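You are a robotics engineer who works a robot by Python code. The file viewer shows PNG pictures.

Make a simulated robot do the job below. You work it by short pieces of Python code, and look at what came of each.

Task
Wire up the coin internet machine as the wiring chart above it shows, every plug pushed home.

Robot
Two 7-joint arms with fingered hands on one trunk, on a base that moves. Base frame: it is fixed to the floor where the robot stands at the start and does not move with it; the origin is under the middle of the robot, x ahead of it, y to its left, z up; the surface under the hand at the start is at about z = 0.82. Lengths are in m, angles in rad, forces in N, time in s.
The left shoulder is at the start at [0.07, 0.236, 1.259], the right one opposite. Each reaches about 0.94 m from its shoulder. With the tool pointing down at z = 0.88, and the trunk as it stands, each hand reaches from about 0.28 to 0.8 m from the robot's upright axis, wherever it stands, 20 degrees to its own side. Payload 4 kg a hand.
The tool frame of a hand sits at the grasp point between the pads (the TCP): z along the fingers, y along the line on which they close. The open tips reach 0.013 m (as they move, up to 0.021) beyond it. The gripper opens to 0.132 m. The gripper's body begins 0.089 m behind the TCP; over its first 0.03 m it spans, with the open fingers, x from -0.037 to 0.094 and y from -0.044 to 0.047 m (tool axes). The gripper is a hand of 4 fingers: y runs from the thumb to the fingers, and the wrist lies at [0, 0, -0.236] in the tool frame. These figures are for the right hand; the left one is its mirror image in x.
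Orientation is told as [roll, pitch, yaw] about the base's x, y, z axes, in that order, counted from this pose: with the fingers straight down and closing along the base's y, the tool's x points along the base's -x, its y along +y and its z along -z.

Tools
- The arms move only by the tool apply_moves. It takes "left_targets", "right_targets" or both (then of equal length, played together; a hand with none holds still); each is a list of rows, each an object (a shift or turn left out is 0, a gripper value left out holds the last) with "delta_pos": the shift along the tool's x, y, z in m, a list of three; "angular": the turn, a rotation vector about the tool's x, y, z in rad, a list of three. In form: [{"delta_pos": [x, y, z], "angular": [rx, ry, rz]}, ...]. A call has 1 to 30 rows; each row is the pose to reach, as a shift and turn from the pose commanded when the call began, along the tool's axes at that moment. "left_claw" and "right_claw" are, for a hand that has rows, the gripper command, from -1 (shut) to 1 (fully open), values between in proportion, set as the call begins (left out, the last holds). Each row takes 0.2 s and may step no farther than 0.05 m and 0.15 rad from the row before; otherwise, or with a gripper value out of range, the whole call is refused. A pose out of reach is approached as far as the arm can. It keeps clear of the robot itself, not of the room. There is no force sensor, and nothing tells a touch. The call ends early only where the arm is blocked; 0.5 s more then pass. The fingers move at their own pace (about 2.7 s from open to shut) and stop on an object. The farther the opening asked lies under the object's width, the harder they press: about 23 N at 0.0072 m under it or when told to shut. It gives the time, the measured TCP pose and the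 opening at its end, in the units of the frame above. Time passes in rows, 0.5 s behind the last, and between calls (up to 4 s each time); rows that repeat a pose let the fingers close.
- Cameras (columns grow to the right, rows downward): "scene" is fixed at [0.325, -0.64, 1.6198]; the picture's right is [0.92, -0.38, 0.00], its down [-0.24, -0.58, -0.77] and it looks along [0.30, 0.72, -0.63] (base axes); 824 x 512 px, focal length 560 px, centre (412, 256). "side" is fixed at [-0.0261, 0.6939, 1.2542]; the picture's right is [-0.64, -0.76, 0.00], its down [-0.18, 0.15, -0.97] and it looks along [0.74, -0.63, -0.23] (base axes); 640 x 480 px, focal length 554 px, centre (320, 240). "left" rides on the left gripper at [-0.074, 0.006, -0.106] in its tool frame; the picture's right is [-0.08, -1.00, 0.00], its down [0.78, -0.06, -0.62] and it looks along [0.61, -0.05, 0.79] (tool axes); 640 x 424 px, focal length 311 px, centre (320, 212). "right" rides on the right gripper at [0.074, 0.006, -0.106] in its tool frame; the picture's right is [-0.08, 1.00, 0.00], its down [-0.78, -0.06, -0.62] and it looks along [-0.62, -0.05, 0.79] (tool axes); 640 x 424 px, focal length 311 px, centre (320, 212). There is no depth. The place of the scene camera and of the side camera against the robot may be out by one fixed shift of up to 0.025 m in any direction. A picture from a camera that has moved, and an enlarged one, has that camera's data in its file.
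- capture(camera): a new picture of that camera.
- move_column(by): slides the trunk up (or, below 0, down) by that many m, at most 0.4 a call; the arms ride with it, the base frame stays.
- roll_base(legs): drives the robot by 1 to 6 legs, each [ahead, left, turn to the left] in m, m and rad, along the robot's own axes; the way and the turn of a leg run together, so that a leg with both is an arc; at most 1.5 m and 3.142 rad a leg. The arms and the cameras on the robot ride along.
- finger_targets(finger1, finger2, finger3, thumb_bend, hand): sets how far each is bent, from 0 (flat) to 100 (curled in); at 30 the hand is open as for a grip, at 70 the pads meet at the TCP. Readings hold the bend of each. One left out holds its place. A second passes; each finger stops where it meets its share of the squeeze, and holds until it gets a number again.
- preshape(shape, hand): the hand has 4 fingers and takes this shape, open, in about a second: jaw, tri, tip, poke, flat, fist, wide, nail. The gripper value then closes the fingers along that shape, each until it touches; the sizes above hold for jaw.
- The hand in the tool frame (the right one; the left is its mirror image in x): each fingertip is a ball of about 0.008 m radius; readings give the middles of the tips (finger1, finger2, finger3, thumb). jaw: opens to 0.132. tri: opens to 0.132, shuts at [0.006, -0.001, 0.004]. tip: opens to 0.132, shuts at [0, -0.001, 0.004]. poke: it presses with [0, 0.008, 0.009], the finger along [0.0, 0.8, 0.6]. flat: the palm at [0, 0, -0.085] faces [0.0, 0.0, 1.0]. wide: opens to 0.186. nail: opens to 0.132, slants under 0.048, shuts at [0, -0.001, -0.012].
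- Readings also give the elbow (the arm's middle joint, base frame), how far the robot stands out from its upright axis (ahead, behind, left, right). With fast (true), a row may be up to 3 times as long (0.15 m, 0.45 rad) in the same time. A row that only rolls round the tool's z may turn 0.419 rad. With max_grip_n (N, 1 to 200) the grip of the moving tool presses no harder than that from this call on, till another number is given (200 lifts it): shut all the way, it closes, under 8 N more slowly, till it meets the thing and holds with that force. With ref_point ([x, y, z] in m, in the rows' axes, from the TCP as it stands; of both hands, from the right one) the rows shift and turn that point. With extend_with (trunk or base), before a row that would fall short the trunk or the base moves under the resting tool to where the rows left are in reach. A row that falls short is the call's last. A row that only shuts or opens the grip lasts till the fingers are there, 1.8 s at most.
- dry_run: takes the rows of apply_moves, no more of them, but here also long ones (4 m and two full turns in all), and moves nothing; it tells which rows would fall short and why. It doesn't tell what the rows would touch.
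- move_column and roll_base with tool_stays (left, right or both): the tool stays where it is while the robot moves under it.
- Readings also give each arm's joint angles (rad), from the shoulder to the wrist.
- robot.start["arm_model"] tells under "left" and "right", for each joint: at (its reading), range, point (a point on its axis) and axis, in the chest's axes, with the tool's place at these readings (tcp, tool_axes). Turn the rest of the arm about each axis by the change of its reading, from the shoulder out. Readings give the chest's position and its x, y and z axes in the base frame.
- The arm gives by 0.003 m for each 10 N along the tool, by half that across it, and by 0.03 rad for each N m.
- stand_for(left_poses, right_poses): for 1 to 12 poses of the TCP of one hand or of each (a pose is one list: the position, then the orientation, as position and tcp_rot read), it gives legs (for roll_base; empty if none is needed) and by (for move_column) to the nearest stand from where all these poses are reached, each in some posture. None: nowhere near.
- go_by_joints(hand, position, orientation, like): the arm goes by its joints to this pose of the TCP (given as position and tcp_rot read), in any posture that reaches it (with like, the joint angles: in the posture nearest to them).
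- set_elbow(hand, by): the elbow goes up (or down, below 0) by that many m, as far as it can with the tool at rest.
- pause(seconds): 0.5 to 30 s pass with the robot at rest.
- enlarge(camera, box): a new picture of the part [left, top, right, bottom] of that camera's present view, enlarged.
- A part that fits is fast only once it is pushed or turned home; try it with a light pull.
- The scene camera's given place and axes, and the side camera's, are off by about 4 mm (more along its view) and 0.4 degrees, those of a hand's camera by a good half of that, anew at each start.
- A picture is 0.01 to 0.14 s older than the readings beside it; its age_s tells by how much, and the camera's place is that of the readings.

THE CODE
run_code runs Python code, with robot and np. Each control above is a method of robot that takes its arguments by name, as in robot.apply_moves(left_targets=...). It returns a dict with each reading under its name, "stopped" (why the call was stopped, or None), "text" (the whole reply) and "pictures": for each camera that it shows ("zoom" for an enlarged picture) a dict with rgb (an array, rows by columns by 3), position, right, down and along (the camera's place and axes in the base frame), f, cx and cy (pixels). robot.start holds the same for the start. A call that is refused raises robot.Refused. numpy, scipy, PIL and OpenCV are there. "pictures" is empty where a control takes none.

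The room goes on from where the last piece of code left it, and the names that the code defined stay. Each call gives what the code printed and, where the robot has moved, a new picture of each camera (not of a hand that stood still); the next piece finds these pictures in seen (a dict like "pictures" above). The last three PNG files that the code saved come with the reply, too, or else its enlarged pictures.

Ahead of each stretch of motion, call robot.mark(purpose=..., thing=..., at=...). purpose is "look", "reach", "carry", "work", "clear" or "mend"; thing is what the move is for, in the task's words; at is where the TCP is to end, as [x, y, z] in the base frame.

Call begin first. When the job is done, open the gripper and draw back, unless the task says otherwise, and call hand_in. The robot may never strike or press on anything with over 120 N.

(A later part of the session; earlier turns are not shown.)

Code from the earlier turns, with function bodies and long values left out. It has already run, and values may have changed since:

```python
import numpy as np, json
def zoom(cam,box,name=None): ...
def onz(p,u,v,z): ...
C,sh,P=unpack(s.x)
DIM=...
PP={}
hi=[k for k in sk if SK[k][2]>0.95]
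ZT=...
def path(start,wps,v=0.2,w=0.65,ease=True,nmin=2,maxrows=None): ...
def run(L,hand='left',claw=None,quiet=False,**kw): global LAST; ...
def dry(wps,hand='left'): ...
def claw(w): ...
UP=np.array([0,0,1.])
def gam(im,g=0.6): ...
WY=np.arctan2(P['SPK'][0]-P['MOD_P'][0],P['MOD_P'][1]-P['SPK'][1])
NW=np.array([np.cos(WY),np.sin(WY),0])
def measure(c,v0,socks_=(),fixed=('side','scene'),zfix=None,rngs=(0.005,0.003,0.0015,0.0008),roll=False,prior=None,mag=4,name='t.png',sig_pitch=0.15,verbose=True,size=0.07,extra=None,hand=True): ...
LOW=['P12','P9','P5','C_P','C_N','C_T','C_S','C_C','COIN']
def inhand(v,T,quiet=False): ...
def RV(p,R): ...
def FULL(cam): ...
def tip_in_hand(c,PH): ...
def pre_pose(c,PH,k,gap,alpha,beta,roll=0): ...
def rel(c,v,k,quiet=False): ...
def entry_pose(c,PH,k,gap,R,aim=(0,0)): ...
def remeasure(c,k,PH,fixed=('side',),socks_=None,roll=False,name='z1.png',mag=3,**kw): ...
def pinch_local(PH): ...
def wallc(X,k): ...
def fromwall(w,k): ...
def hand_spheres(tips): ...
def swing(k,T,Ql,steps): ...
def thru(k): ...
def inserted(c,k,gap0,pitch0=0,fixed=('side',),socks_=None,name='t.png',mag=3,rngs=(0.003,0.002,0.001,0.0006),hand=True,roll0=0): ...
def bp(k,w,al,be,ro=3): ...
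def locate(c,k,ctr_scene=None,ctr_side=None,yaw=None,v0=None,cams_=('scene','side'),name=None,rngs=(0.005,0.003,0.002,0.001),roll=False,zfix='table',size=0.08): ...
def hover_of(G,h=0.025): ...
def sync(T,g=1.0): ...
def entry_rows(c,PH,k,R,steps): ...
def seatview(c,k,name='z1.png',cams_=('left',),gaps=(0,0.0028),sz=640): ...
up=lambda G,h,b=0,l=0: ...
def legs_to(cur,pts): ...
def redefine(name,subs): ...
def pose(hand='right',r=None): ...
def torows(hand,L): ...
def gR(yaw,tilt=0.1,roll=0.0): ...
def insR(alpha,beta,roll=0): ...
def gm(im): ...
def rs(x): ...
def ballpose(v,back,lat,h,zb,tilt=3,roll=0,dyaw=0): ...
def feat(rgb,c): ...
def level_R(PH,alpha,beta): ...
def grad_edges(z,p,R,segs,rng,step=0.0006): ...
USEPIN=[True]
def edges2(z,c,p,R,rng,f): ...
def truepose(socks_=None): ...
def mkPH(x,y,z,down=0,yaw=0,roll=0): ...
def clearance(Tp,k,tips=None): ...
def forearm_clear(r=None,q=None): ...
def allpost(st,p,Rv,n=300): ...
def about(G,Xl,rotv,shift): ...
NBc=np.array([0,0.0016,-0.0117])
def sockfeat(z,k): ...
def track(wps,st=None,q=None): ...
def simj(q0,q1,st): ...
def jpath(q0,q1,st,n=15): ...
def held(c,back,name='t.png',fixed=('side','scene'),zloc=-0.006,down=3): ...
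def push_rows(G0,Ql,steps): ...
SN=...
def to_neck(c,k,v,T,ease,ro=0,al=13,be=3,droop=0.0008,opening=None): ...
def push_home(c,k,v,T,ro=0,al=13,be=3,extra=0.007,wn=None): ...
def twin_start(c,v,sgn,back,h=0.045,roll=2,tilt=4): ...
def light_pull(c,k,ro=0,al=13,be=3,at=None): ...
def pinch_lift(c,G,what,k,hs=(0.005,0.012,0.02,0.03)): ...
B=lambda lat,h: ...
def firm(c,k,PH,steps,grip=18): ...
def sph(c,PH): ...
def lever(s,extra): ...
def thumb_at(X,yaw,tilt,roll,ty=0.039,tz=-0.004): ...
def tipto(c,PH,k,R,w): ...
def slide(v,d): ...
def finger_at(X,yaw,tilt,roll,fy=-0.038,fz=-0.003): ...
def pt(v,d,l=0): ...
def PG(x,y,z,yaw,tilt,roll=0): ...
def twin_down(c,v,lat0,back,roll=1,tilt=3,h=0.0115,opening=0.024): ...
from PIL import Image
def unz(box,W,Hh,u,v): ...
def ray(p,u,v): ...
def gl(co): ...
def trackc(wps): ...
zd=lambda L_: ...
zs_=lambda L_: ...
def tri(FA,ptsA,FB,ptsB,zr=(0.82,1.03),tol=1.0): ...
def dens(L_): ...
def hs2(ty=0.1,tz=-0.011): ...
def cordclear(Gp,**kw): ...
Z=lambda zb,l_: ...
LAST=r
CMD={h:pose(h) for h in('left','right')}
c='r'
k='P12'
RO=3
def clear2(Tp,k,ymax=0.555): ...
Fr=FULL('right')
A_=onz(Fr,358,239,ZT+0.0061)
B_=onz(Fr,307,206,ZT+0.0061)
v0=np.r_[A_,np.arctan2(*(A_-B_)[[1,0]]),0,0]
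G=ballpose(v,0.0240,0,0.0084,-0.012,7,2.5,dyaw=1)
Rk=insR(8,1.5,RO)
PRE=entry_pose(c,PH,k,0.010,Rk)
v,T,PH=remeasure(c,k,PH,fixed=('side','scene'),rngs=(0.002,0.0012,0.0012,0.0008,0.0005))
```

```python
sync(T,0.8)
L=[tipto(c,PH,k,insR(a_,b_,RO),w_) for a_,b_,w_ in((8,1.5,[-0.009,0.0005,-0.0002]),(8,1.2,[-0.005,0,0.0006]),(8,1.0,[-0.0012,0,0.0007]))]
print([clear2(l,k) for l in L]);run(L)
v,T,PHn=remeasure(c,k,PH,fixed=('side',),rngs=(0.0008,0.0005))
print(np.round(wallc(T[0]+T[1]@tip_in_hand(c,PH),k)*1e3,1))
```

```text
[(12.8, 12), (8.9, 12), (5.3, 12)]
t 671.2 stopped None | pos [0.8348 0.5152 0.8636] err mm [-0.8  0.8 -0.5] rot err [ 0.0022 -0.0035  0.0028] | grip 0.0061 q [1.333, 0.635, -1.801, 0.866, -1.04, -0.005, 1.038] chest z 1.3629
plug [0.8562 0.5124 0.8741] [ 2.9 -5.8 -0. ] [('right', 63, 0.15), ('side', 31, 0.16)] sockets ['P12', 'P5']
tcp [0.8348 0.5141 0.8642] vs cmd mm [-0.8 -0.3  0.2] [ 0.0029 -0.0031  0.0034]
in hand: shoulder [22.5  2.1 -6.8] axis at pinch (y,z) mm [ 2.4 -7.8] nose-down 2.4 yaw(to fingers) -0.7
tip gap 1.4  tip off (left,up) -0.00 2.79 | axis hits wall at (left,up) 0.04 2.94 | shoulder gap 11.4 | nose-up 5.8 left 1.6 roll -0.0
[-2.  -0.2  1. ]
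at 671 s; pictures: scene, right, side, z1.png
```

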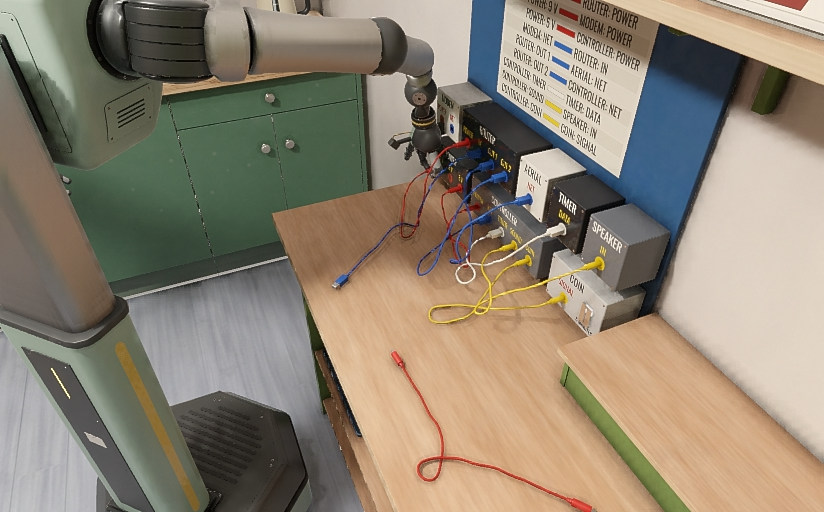

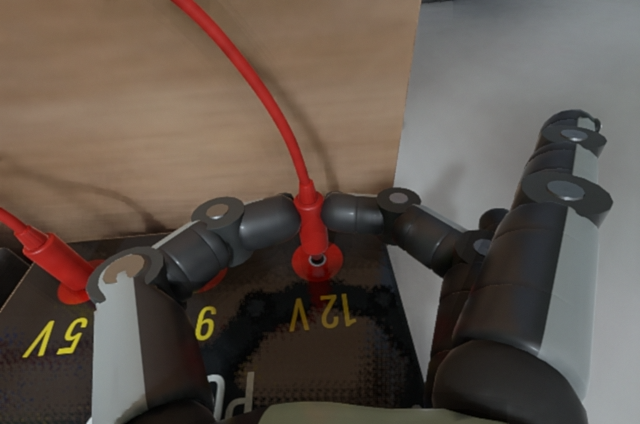

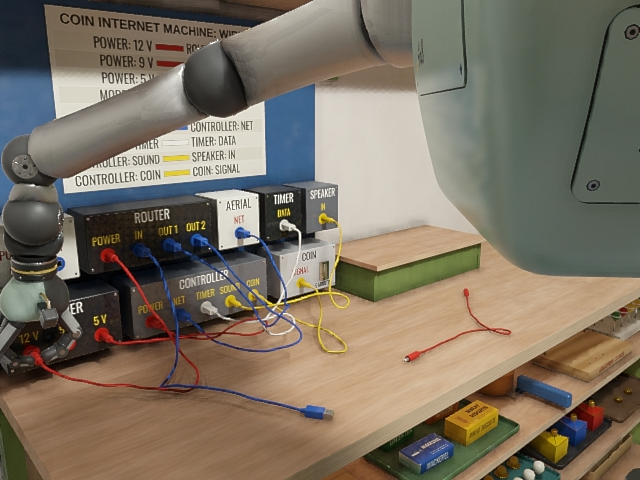

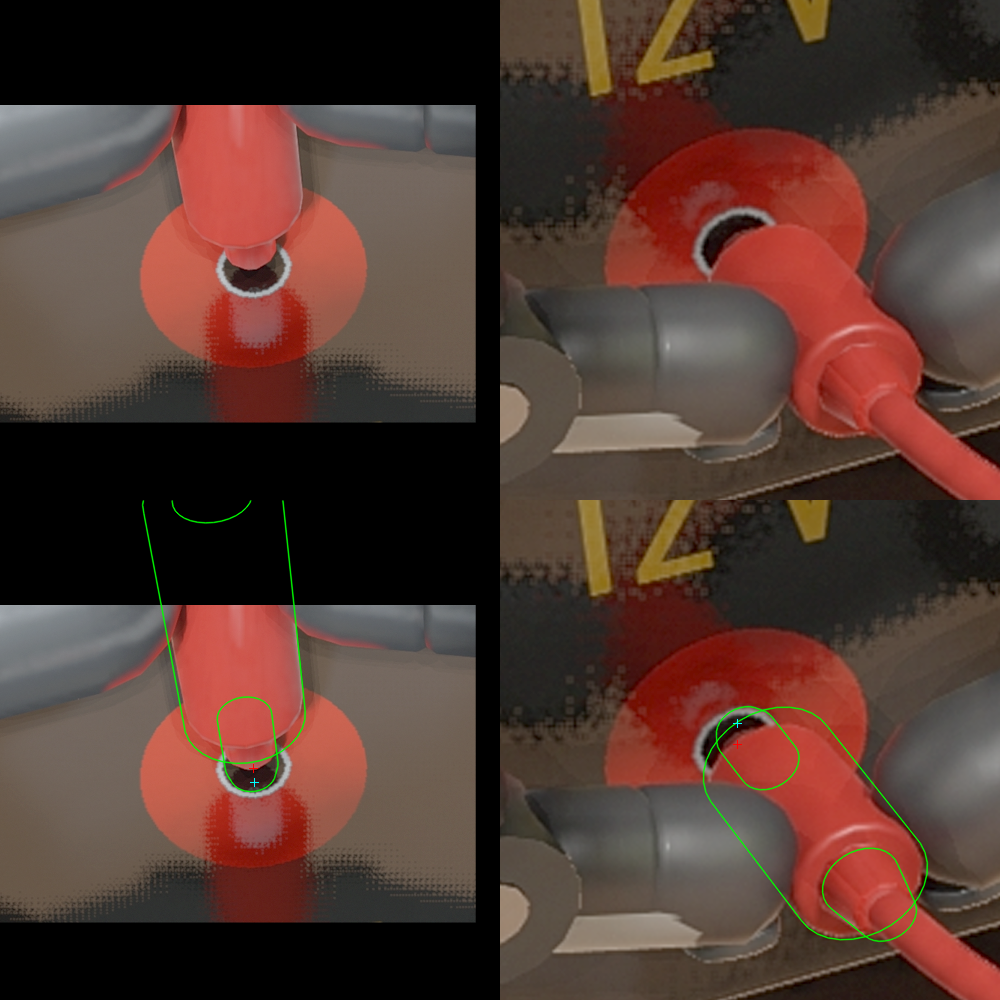

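```python
sync(T,0.8)
L=[tipto(c,PH,k,insR(a_,b_,RO),w_) for a_,b_,w_ in((8,1,[-0.0004,0.0001,0.0007]),(8.2,1,[0.0012,0.0002,0.0011]),(8.5,1,[0.0026,0.0004,0.0021]))]
print([clear2(l,k) for l in L])
robot.mark(purpose='work',thing='feed the red plug into POWER 12 V socket',at=L[-1][0].tolist());run(L)
USEPIN[0]=False
v,T,vs=inserted(c,k,0.008,pitch0=1.5,fixed=('side',),rngs=(0.0015,0.001,0.0006));PH2=inhand(v,T)
```

```text
[(4.5, 12), (3.2, 12), (2.3, 12)]
t 672.3 stopped None | pos [0.8384 0.516  0.865 ] err mm [-1.1  1.1 -0.2] rot err [-0.0019  0.0001 -0.0054] | grip 0.006 q [1.333, 0.621, -1.805, 0.84, -1.044, -0.005, 1.037] chest z 1.3629
plug [0.8604 0.5125 0.8721] [ 2.5 -1.8 -0. ] [('right', 61, 0.18), ('side', 24, 0.17)] sockets ['P5']
tcp [0.8389 0.5143 0.8645] vs cmd mm [-0.6 -0.6 -0.7] [-0.0038 -0.0003 -0.0042]
tip gap -2.9  tip off (left,up) -0.06 0.16 | axis hits wall at (left,up) -0.12 0.07 | shoulder gap 7.1 | nose-up 1.8 left 1.2 roll -0.0
in hand: shoulder [22.4  2.2 -4.5] axis at pinch (y,z) mm [ 2.4 -7.1] nose-down 6.7 yaw(to fingers) -0.6
at 672 s; pictures: scene, right, side, t.png
```

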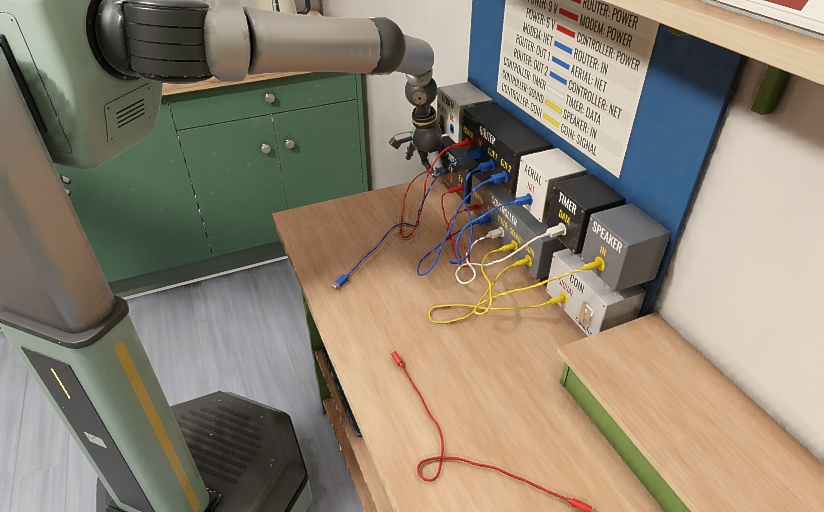

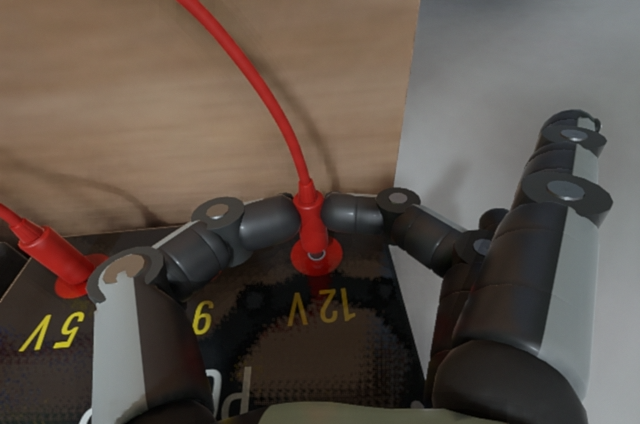

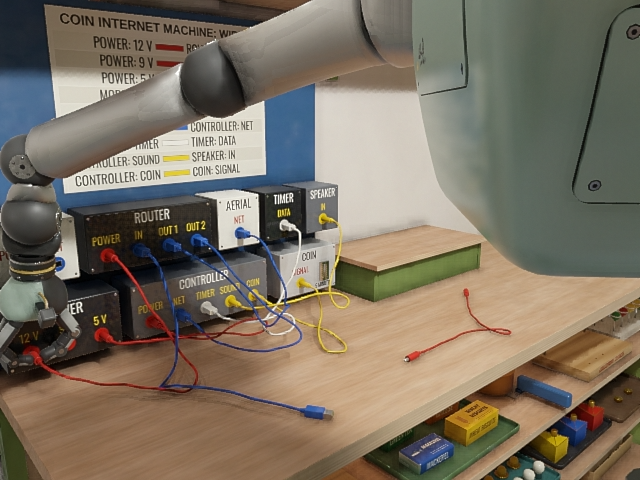

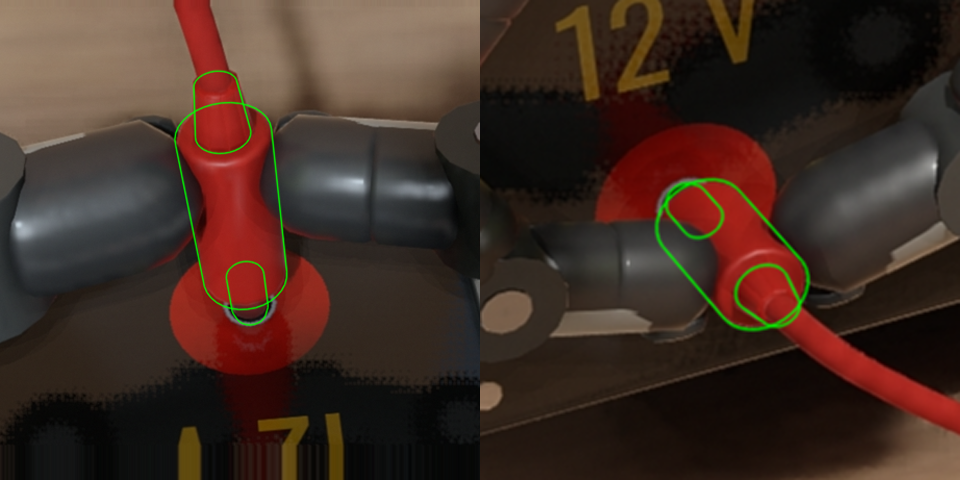

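```python
PH=PH2
firm(c,k,PH,[(0,0.0002,0.0004,0.2,0,0),(0.0002,0.0004,0.0008,0.4,0,0),(0.0012,0.0007,0.0012,0.9,0,0),(0.0027,0.001,0.0015,1.6,0,0),(0.0042,0.0013,0.0016,2.3,0,0),(0.0057,0.0015,0.0017,3,0,0),(0.0072,0.0016,0.0017,3.6,0,0)],grip=18)
v,T,vs=inserted(c,k,0.004,pitch0=0.5,fixed=('side',),rngs=(0.002,0.001,0.0006));PH2=inhand(v,T);print(LAST['right_fingertips'],clear2(T,k))
```

```text
clear [-1.4, -1.6, -2.6, -4.1, -5.6, -7.1, -8.6]
t 673.9 stopped None | pos [0.8428 0.5165 0.8649] err mm [-4.3 -0.2 -2.1] rot err [-0.0025  0.0059 -0.0017] | grip 0.0042 q [1.332, 0.641, -1.805, 0.894, -1.014, -0.077, 1.063] chest z 1.3622
plug [0.8634 0.5129 0.8724] [-0.9 -1.2 -0. ] [('right', 50, 0.17), ('side', 25, 0.11)] sockets ['P5']
tcp [0.8431 0.516  0.865 ] vs cmd mm [-4.  -0.7 -2. ] [-0.0034  0.0059 -0.0029]
tip gap -5.8  tip off (left,up) -0.32 0.30 | axis hits wall at (left,up) -0.10 0.18 | shoulder gap 4.2 | nose-up 1.2 left -2.1 roll -0.0
in hand: shoulder [21.3  3.5 -3.3] axis at pinch (y,z) mm [ 2.3 -7.2] nose-down 10.4 yaw(to fingers) 3.1
[[0.0222, 0.0846, 0.0006], [0.0003, 0.0076, -0.0116], [-0.0225, 0.0767, 0.0039], [-0.0001, -0.0141, -0.0128]] (4.5, 12)
at 674 s; pictures: scene, right, side, t.png
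```

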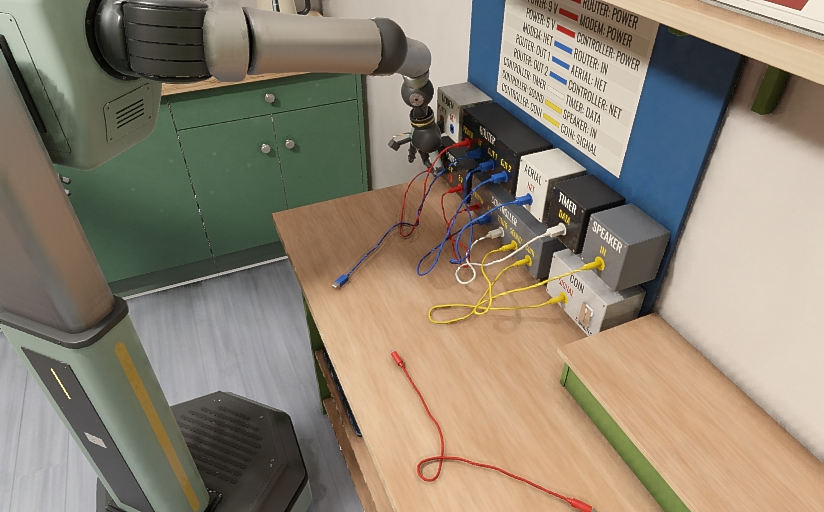

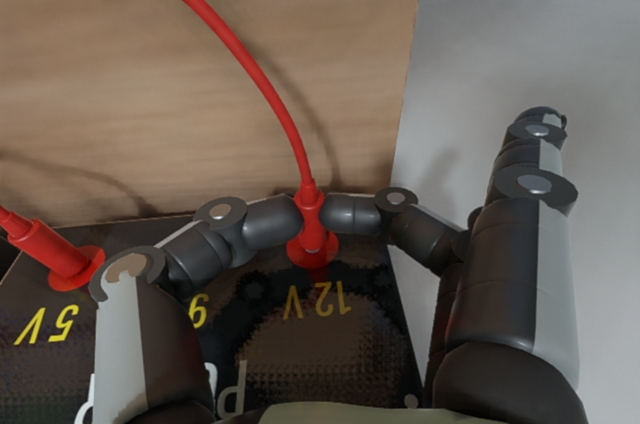

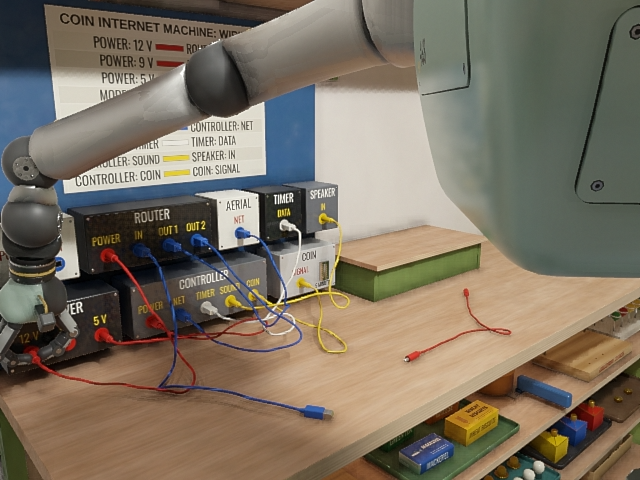

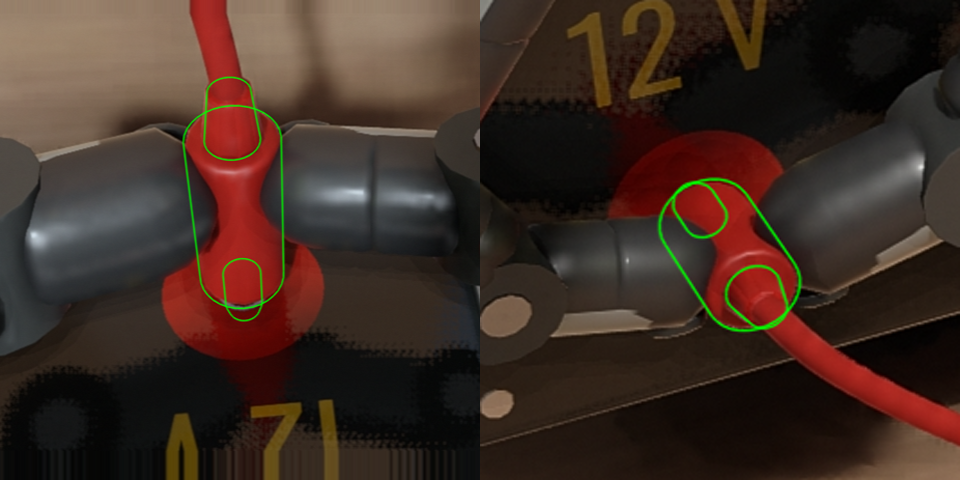

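```python
PH=PH2
firm(c,k,PH,[(0.001,-0.0004,0.0002,0.4,0,0),(0.002,-0.0008,0.0004,0.8,0,0),(0.003,-0.001,0.0005,1.2,0,0)],grip=20)
v,T,vs=inserted(c,k,0.002,pitch0=0.5,fixed=('side',),rngs=(0.002,0.001,0.0006));PH2=inhand(v,T);print(LAST['right_fingertips'],clear2(T,k))
```

```text
clear [-9.8, -10.9, -11.9]
t 674.8 stopped None | pos [0.848  0.5164 0.8651] err mm [-2.2  0.6 -2.4] rot err [-0.0014  0.0089 -0.0015] | grip 0.0042 q [1.339, 0.644, -1.836, 0.909, -0.983, -0.082, 1.079] chest z 1.3648
plug [0.8668 0.5128 0.8725] [-0.3  0.7 -0. ] [('right', 48, 0.15), ('side', 23, 0.1)] sockets ['P5']
tcp [0.8472 0.5157 0.8656] vs cmd mm [-3.1 -0.1 -1.9] [-0.0018  0.0071 -0.0023]
tip gap -9.3  tip off (left,up) -0.40 0.10 | axis hits wall at (left,up) -0.14 0.21 | shoulder gap 0.7 | nose-up -0.7 left -1.6 roll -0.0
in hand: shoulder [20.6  3.3 -2.6] axis at pinch (y,z) mm [ 2.3 -7.5] nose-down 13.5 yaw(to fingers) 2.8
[[0.0232, 0.0864, 0.0001], [0.0003, 0.0076, -0.0116], [-0.0225, 0.0767, 0.0039], [-0.0001, -0.0141, -0.0128]] (2.4, 12)
at 675 s; pictures: scene, right, side, t.png
```

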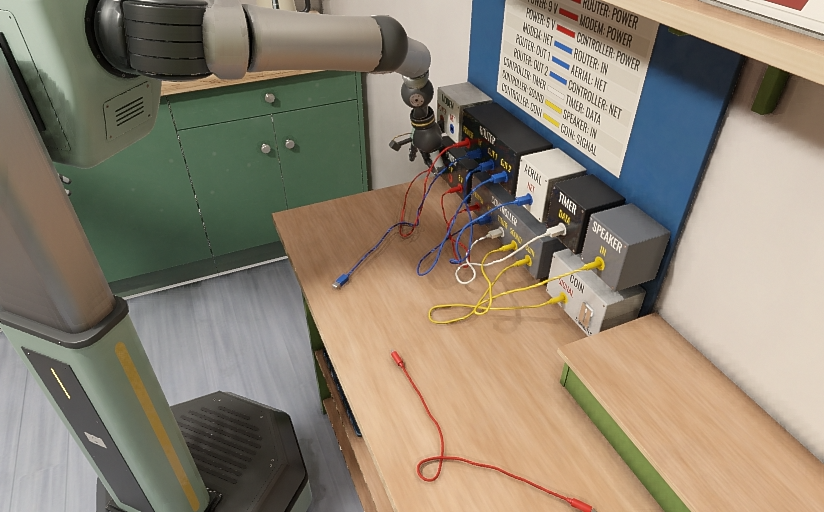

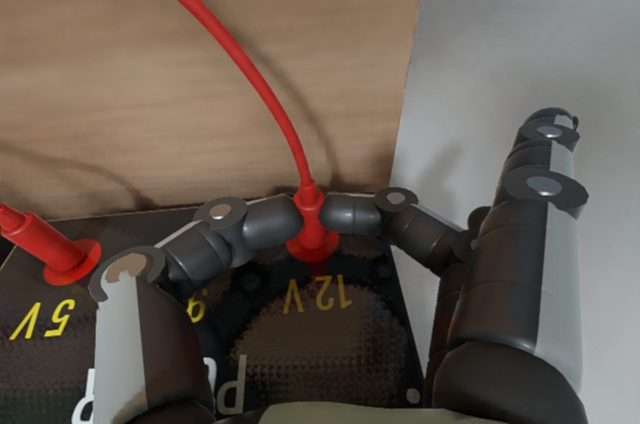

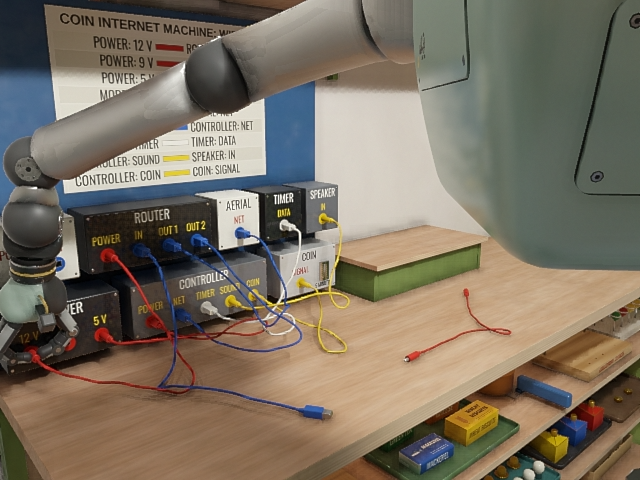

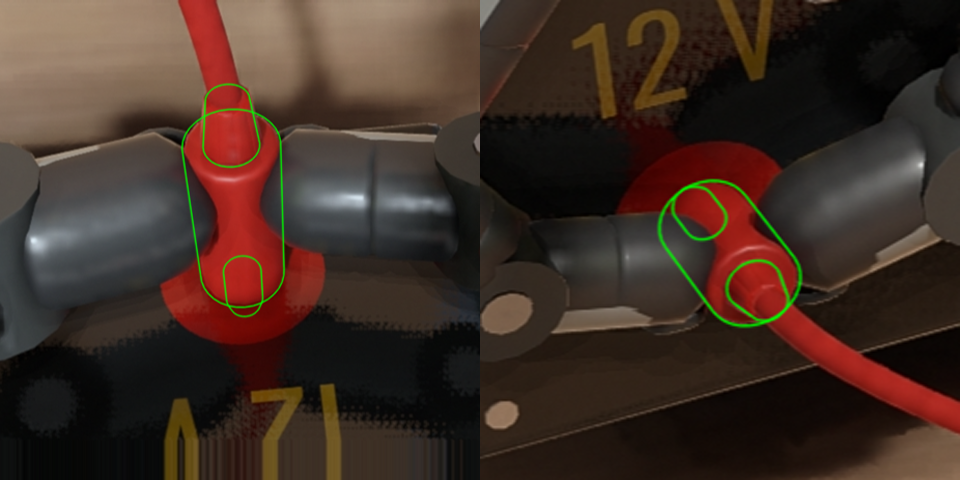

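```python
RO=2;v[3]=WY+np.radians(1);v[4]=0;v,T=to_neck(c,k,v,T,0.003,ro=RO,al=13,be=2,opening=0.020)
```

```text
t 678.2 stopped None | pos [0.8354 0.5158 0.8609] err mm [1.3 2.2 0.5] rot err [ 0.      0.0028 -0.0023] | grip 0.0213 q [1.33, 0.658, -1.833, 0.967, -0.988, -0.115, 1.096] chest z 1.3646
plug [0.8666 0.5127 0.8724] [-0.5  1.4 -0. ] [('right', 47, 0.06), ('side', 19, 0.14), ('scene', 8, 0.52)] sockets ['P12']
tcp [0.8339 0.5137 0.8604] vs cmd mm [-0.1  0.2  0. ] [-0.0002  0.002  -0.0026]
tip gap -9.0  tip off (left,up) -0.59 -0.15 | axis hits wall at (left,up) -0.32 0.07 | shoulder gap 1.0 | nose-up -1.4 left -1.7 roll -0.0
in hand: shoulder [34.4  2.4 -4.5] axis at pinch (y,z) mm [  0.2 -13.2] nose-down 14.2 yaw(to fingers) 3.7
ball line [-36.1  -0.6  -0.6] neck [-35.7   0.8   0.9]
at 678 s; pictures: scene, right, side, t.png
```

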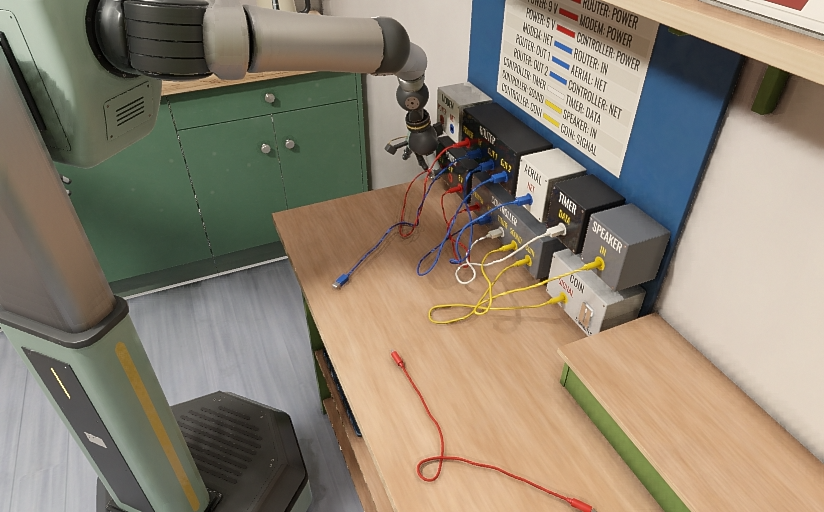

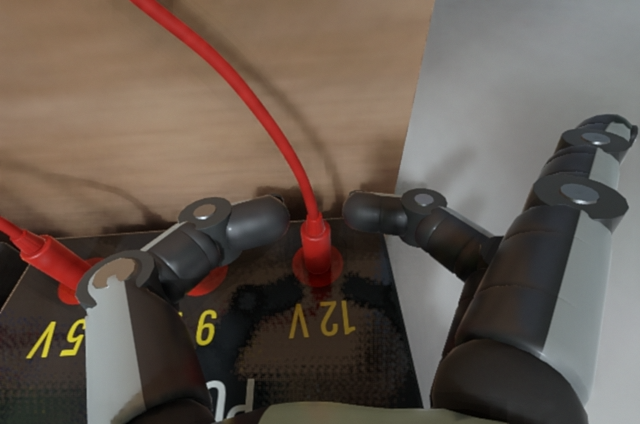

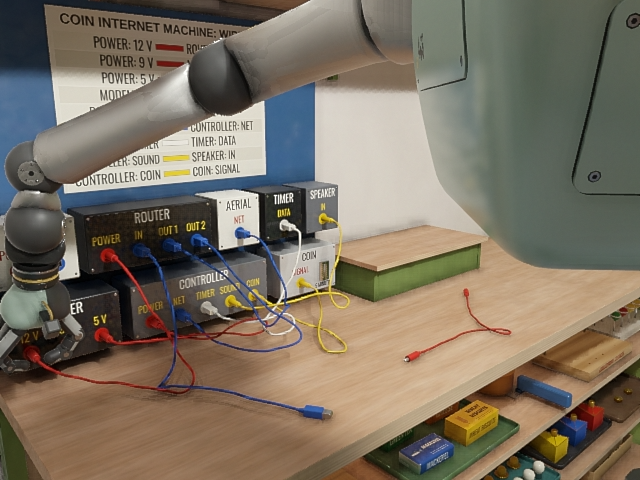

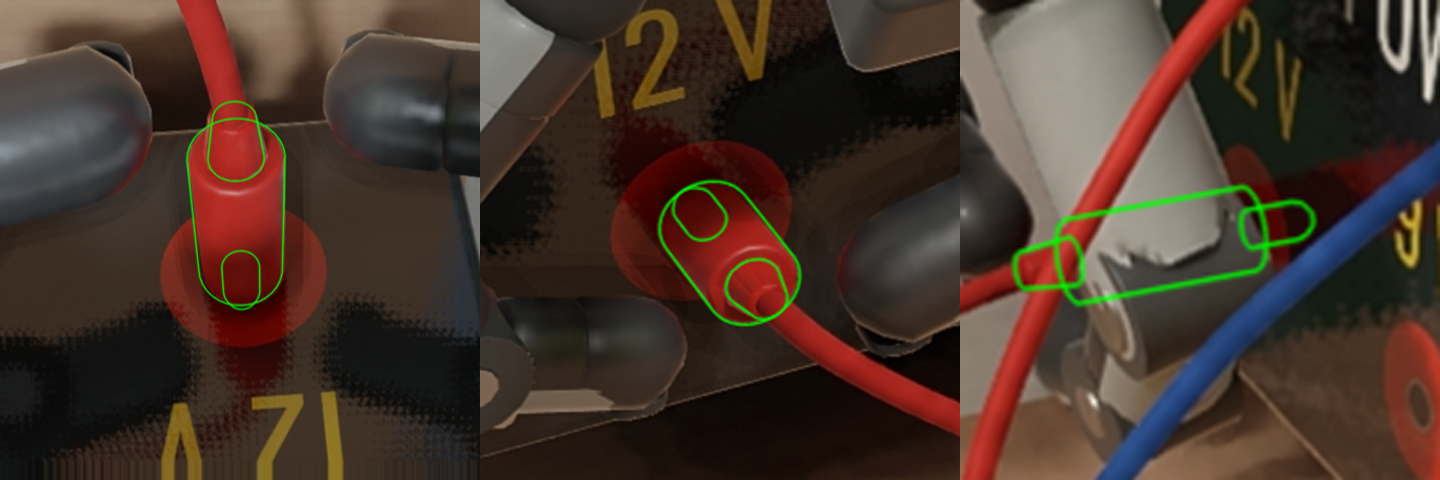

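```python
T=push_home(c,k,v,T,ro=RO,al=13,be=2,extra=0.0075)
```

```text
t 680.7 stopped None | pos [0.8368 0.5161 0.8603] err mm [-6.1  1.6 -0.1] rot err [-0.0019  0.0027 -0.0017] | grip 0.0029 q [1.325, 0.641, -1.834, 0.923, -0.988, -0.098, 1.077] chest z 1.3656
right P12 (array([0., 0., 0.]), 49, 0.05)
ball line [-33.    0.4  -1.4] [[0.0227, 0.0831, 0.0014], [-0.0006, 0.0062, -0.0124], [-0.023, 0.0805, 0.0022], [-0.001, -0.0121, -0.014]]
at 681 s; pictures: scene, right, side, a.png
```

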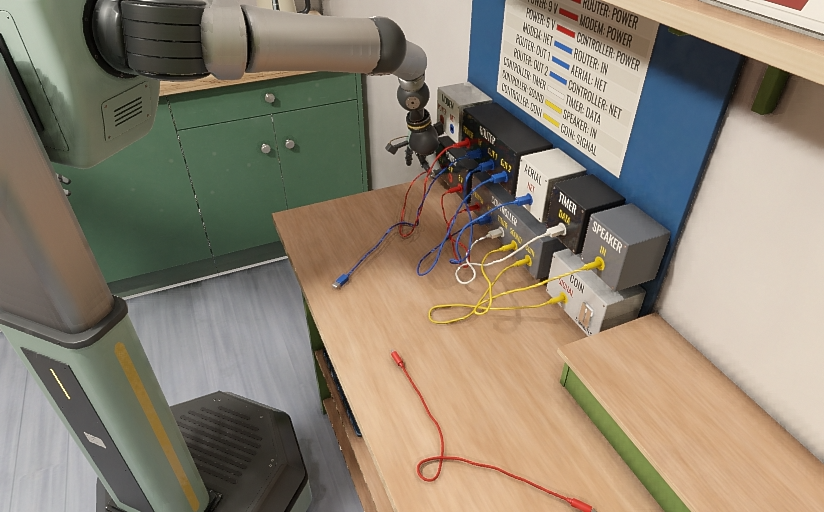

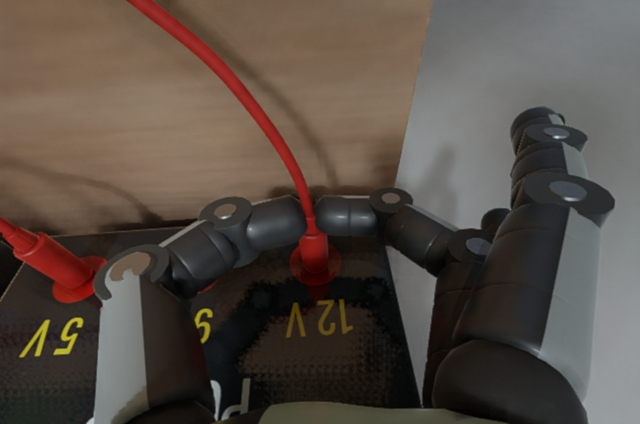

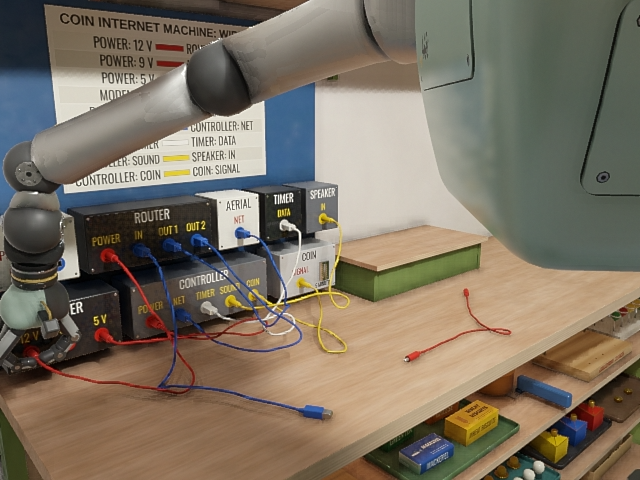

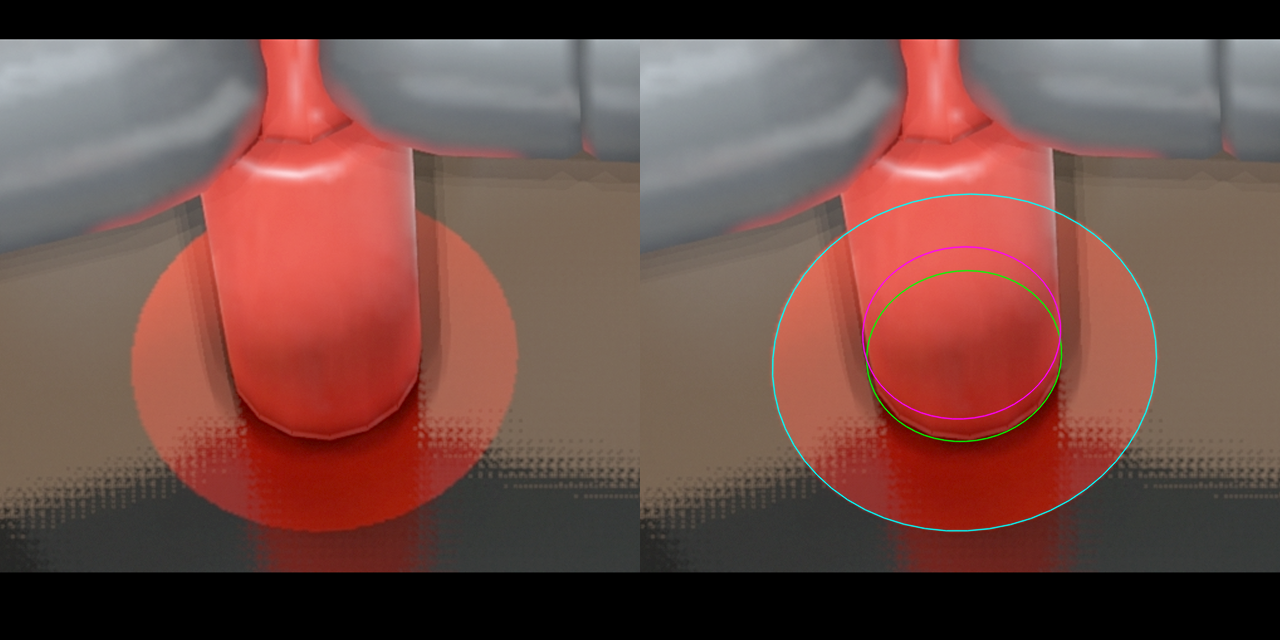

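```python
import inspect
G0=light_pull(c,k,ro=RO,al=13,be=2)
seatview(c,k,'a.png',cams_=('right','side'),sz=480)
T=truepose();print('ball line',np.round(wallc(T[0]+T[1]@NBc,k)*1e3,1),LAST['right_fingertips'])
```

```text
right P12 (array([-0.,  0., -0.]), 49, 0.07)
side P12 (array([-0. ,  0. ,  0.1]), 33, 0.08)
ball line [-33.9   0.   -0.8] [[0.023, 0.0774, 0.0045], [-0.0003, 0.0072, -0.0116], [-0.0232, 0.0755, 0.0045], [0.0005, -0.012, -0.0132]]
at 682 s; pictures: scene, side, a.png
```

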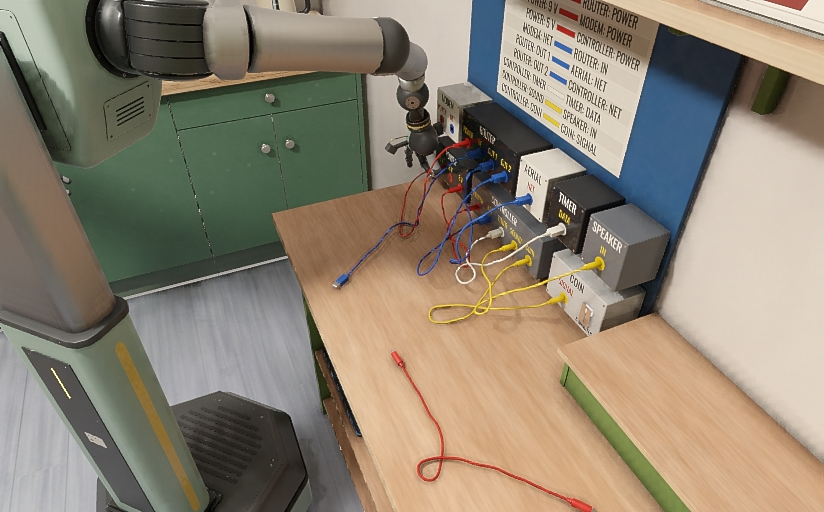

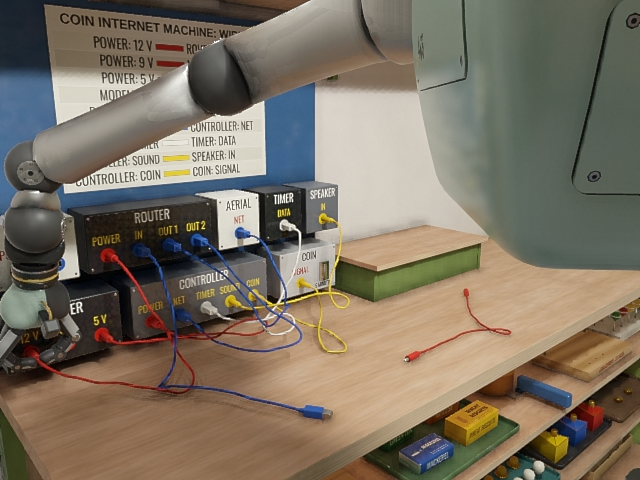

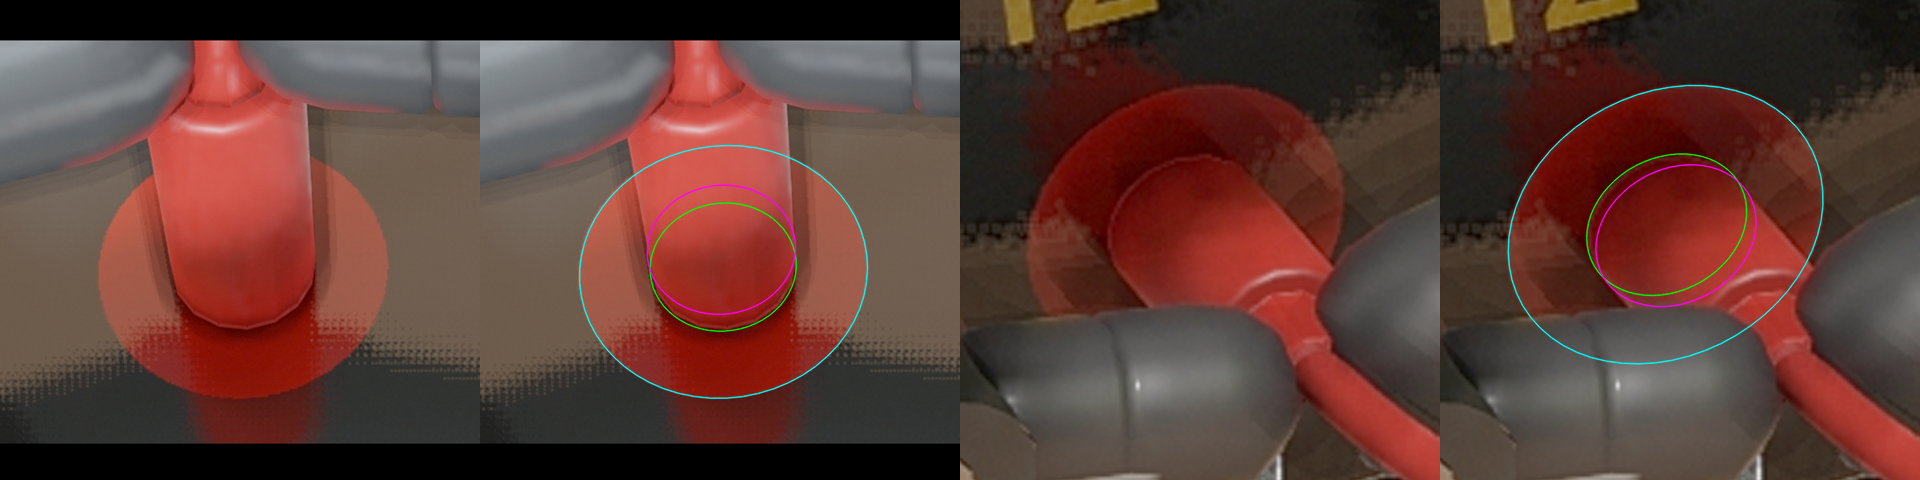

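```python
USEPIN[0]=True
a=locate('r','R2a',v0=PP['R2a'])
b1=locate('b','B1b',ctr_side=(315,412),yaw=225,roll=True)
vB0=PP['B1b'].copy()
v0=vB0.copy();v0[5]=np.pi/2
b2=locate('b','B1b',v0=v0,roll=True,zfix=ZT+DIM['b'][1]/2)
print(type(a),getattr(a,'shape',None))
Image.fromarray(np.vstack([a,b1,b2])).save('a.png')
z=zoom('scene',[310,130,530,310]);Image.fromarray(gam(z['rgb'],0.8)).save('b.png')
z=zoom('side',[0,230,360,450]);Image.fromarray(gam(z['rgb'],0.8)).save('c.png')
```

```text
R2a [ 0.5395 -0.0001  0.8259] [96.5 -1.3 -0. ] [(59, 0.12), (54, 0.16)]
B1b [0.4995 0.2251 0.8263] [215.5  -0.1  -2.5] [(48, 0.18), (83, 0.03)]
B1b [0.4994 0.2254 0.8264] [214.8  -0.4  79.4] [(43, 0.27), (84, 0.12)]
<class 'numpy.ndarray'> (420, 840, 3)
at 682 s; pictures: a.png, b.png, c.png
```

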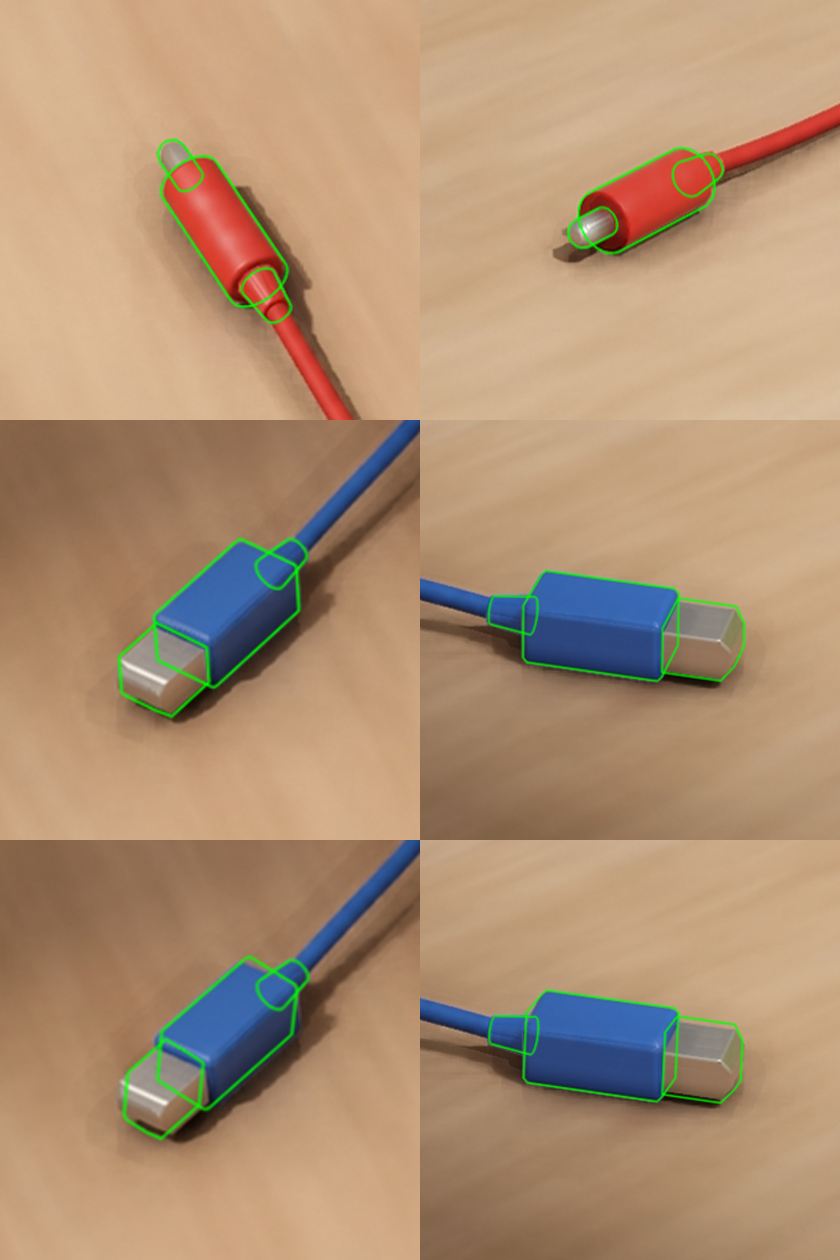

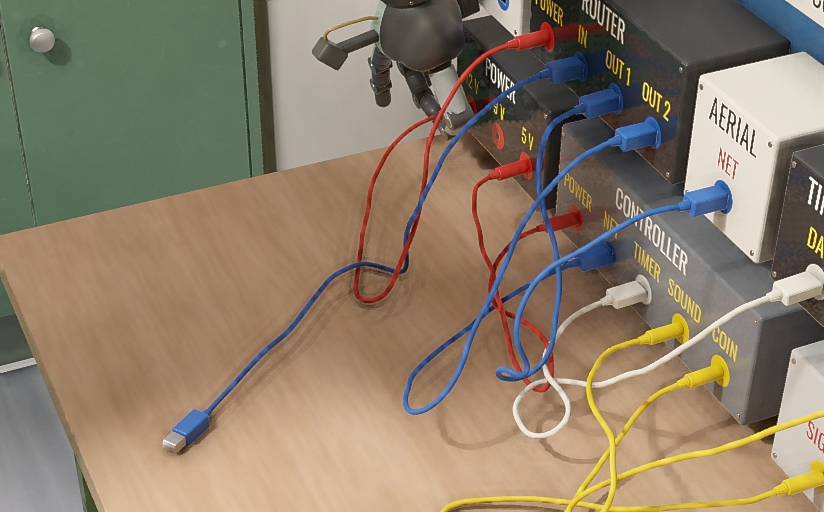

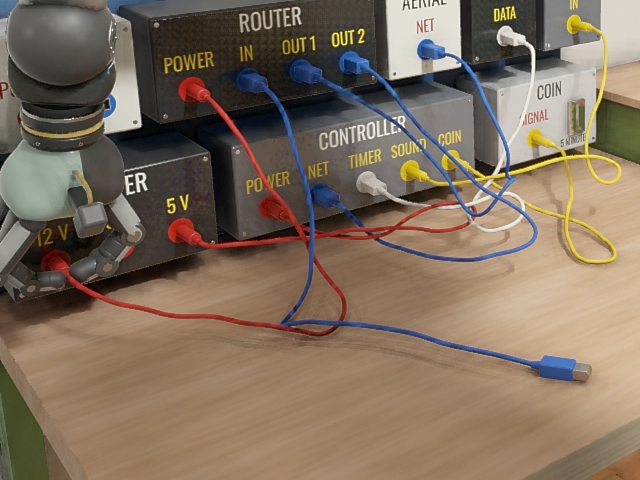

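```python
PP['B1b']=vB0
c='r';v=PP['R2a'].copy();v[4]=0
H=ballpose(v,0.0238,0,0.035,-0.012,tilt=6,roll=3,dyaw=1.5)
W=[up(G0,0.022,0.014),PG(0.77,0.515,0.915,8,10,3),PG(0.66,0.47,0.95,25,8,3),PG(0.56,0.30,0.95,55,6,3),PG(0.535,0.08,0.91,88,6,3),up(H,0.012),H]
print(dry(W));print(trackc(W))
print([clear2(w,'P12') for w in W[:2]])
```

```text
every row is in reach
right fingertips at the last pose, as now bent (base frame): [[0.468, -0.055, 0.84], [0.535, -0.024, 0.855], [0.462, -0.01, 0.845], [0.554, -0.022, 0.855]]
(array([ 0.99,  1.98, -2.17,  1.91, -0.42,  0.03, -1.12]), 'margin', np.float64(0.13), 'shelf', 0.132, 0.267)
[(29.0, 12), (70.5, 12)]
at 682 s; pictures: scene, side
```

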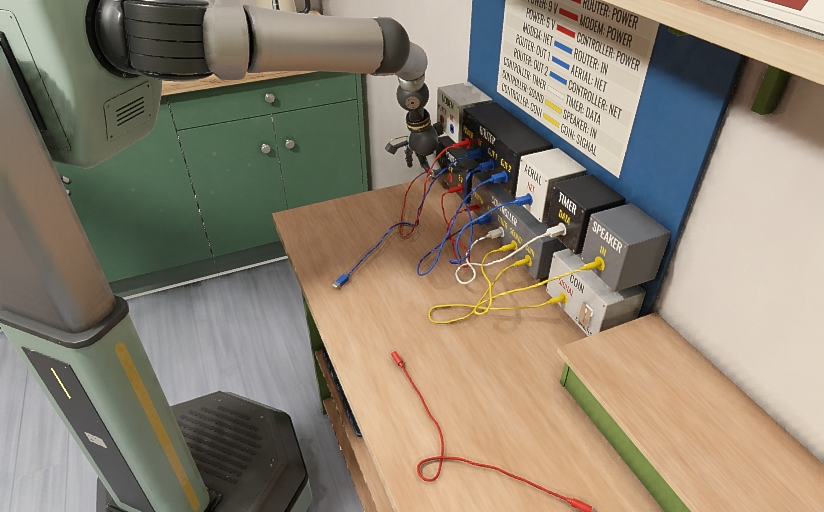

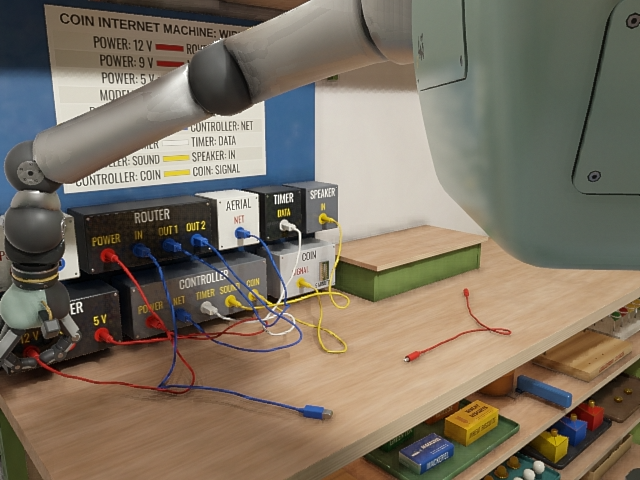

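```python
robot.mark(purpose='clear',thing='red plug in %s socket'%SN['P12'],at=up(G0,0.022,0.014)[0].tolist())
run([G0]*2+[up(G0,0.008,0.003),up(G0,0.02,0.011)],claw=claw(0.025),max_grip_n=200,quiet=True)
robot.mark(purpose='reach',thing='red plug of the last red lead',at=H[0].tolist())
run(path(CMD['right'],W[1:]))
v,T,vs=measure(c,v,LOW+hi,zfix=ZT+DIM[c][2]/2,mag=3)
```

```text
t 688.6 stopped None | pos [ 0.5431 -0.0227  0.8435] err mm [ 2.7 -0.   0.3] rot err [ 0.     -0.0047 -0.0003] | grip 0.0256 q [1.314, 2.11, -2.297, 1.88, -0.635, -0.007, -1.25] chest z 1.3655
plug [0.5395 0.0001 0.8259] [95.8 -1.4 -0. ] [('right', 115, 0.23), ('side', 54, 0.1), ('scene', 52, 0.17)] sockets []
tcp [ 0.5429 -0.0243  0.8448] vs cmd mm [ 2.5 -1.6  1.6] [ 0.0003 -0.0031  0.0005]
at 689 s; pictures: scene, right, side, t.png
```

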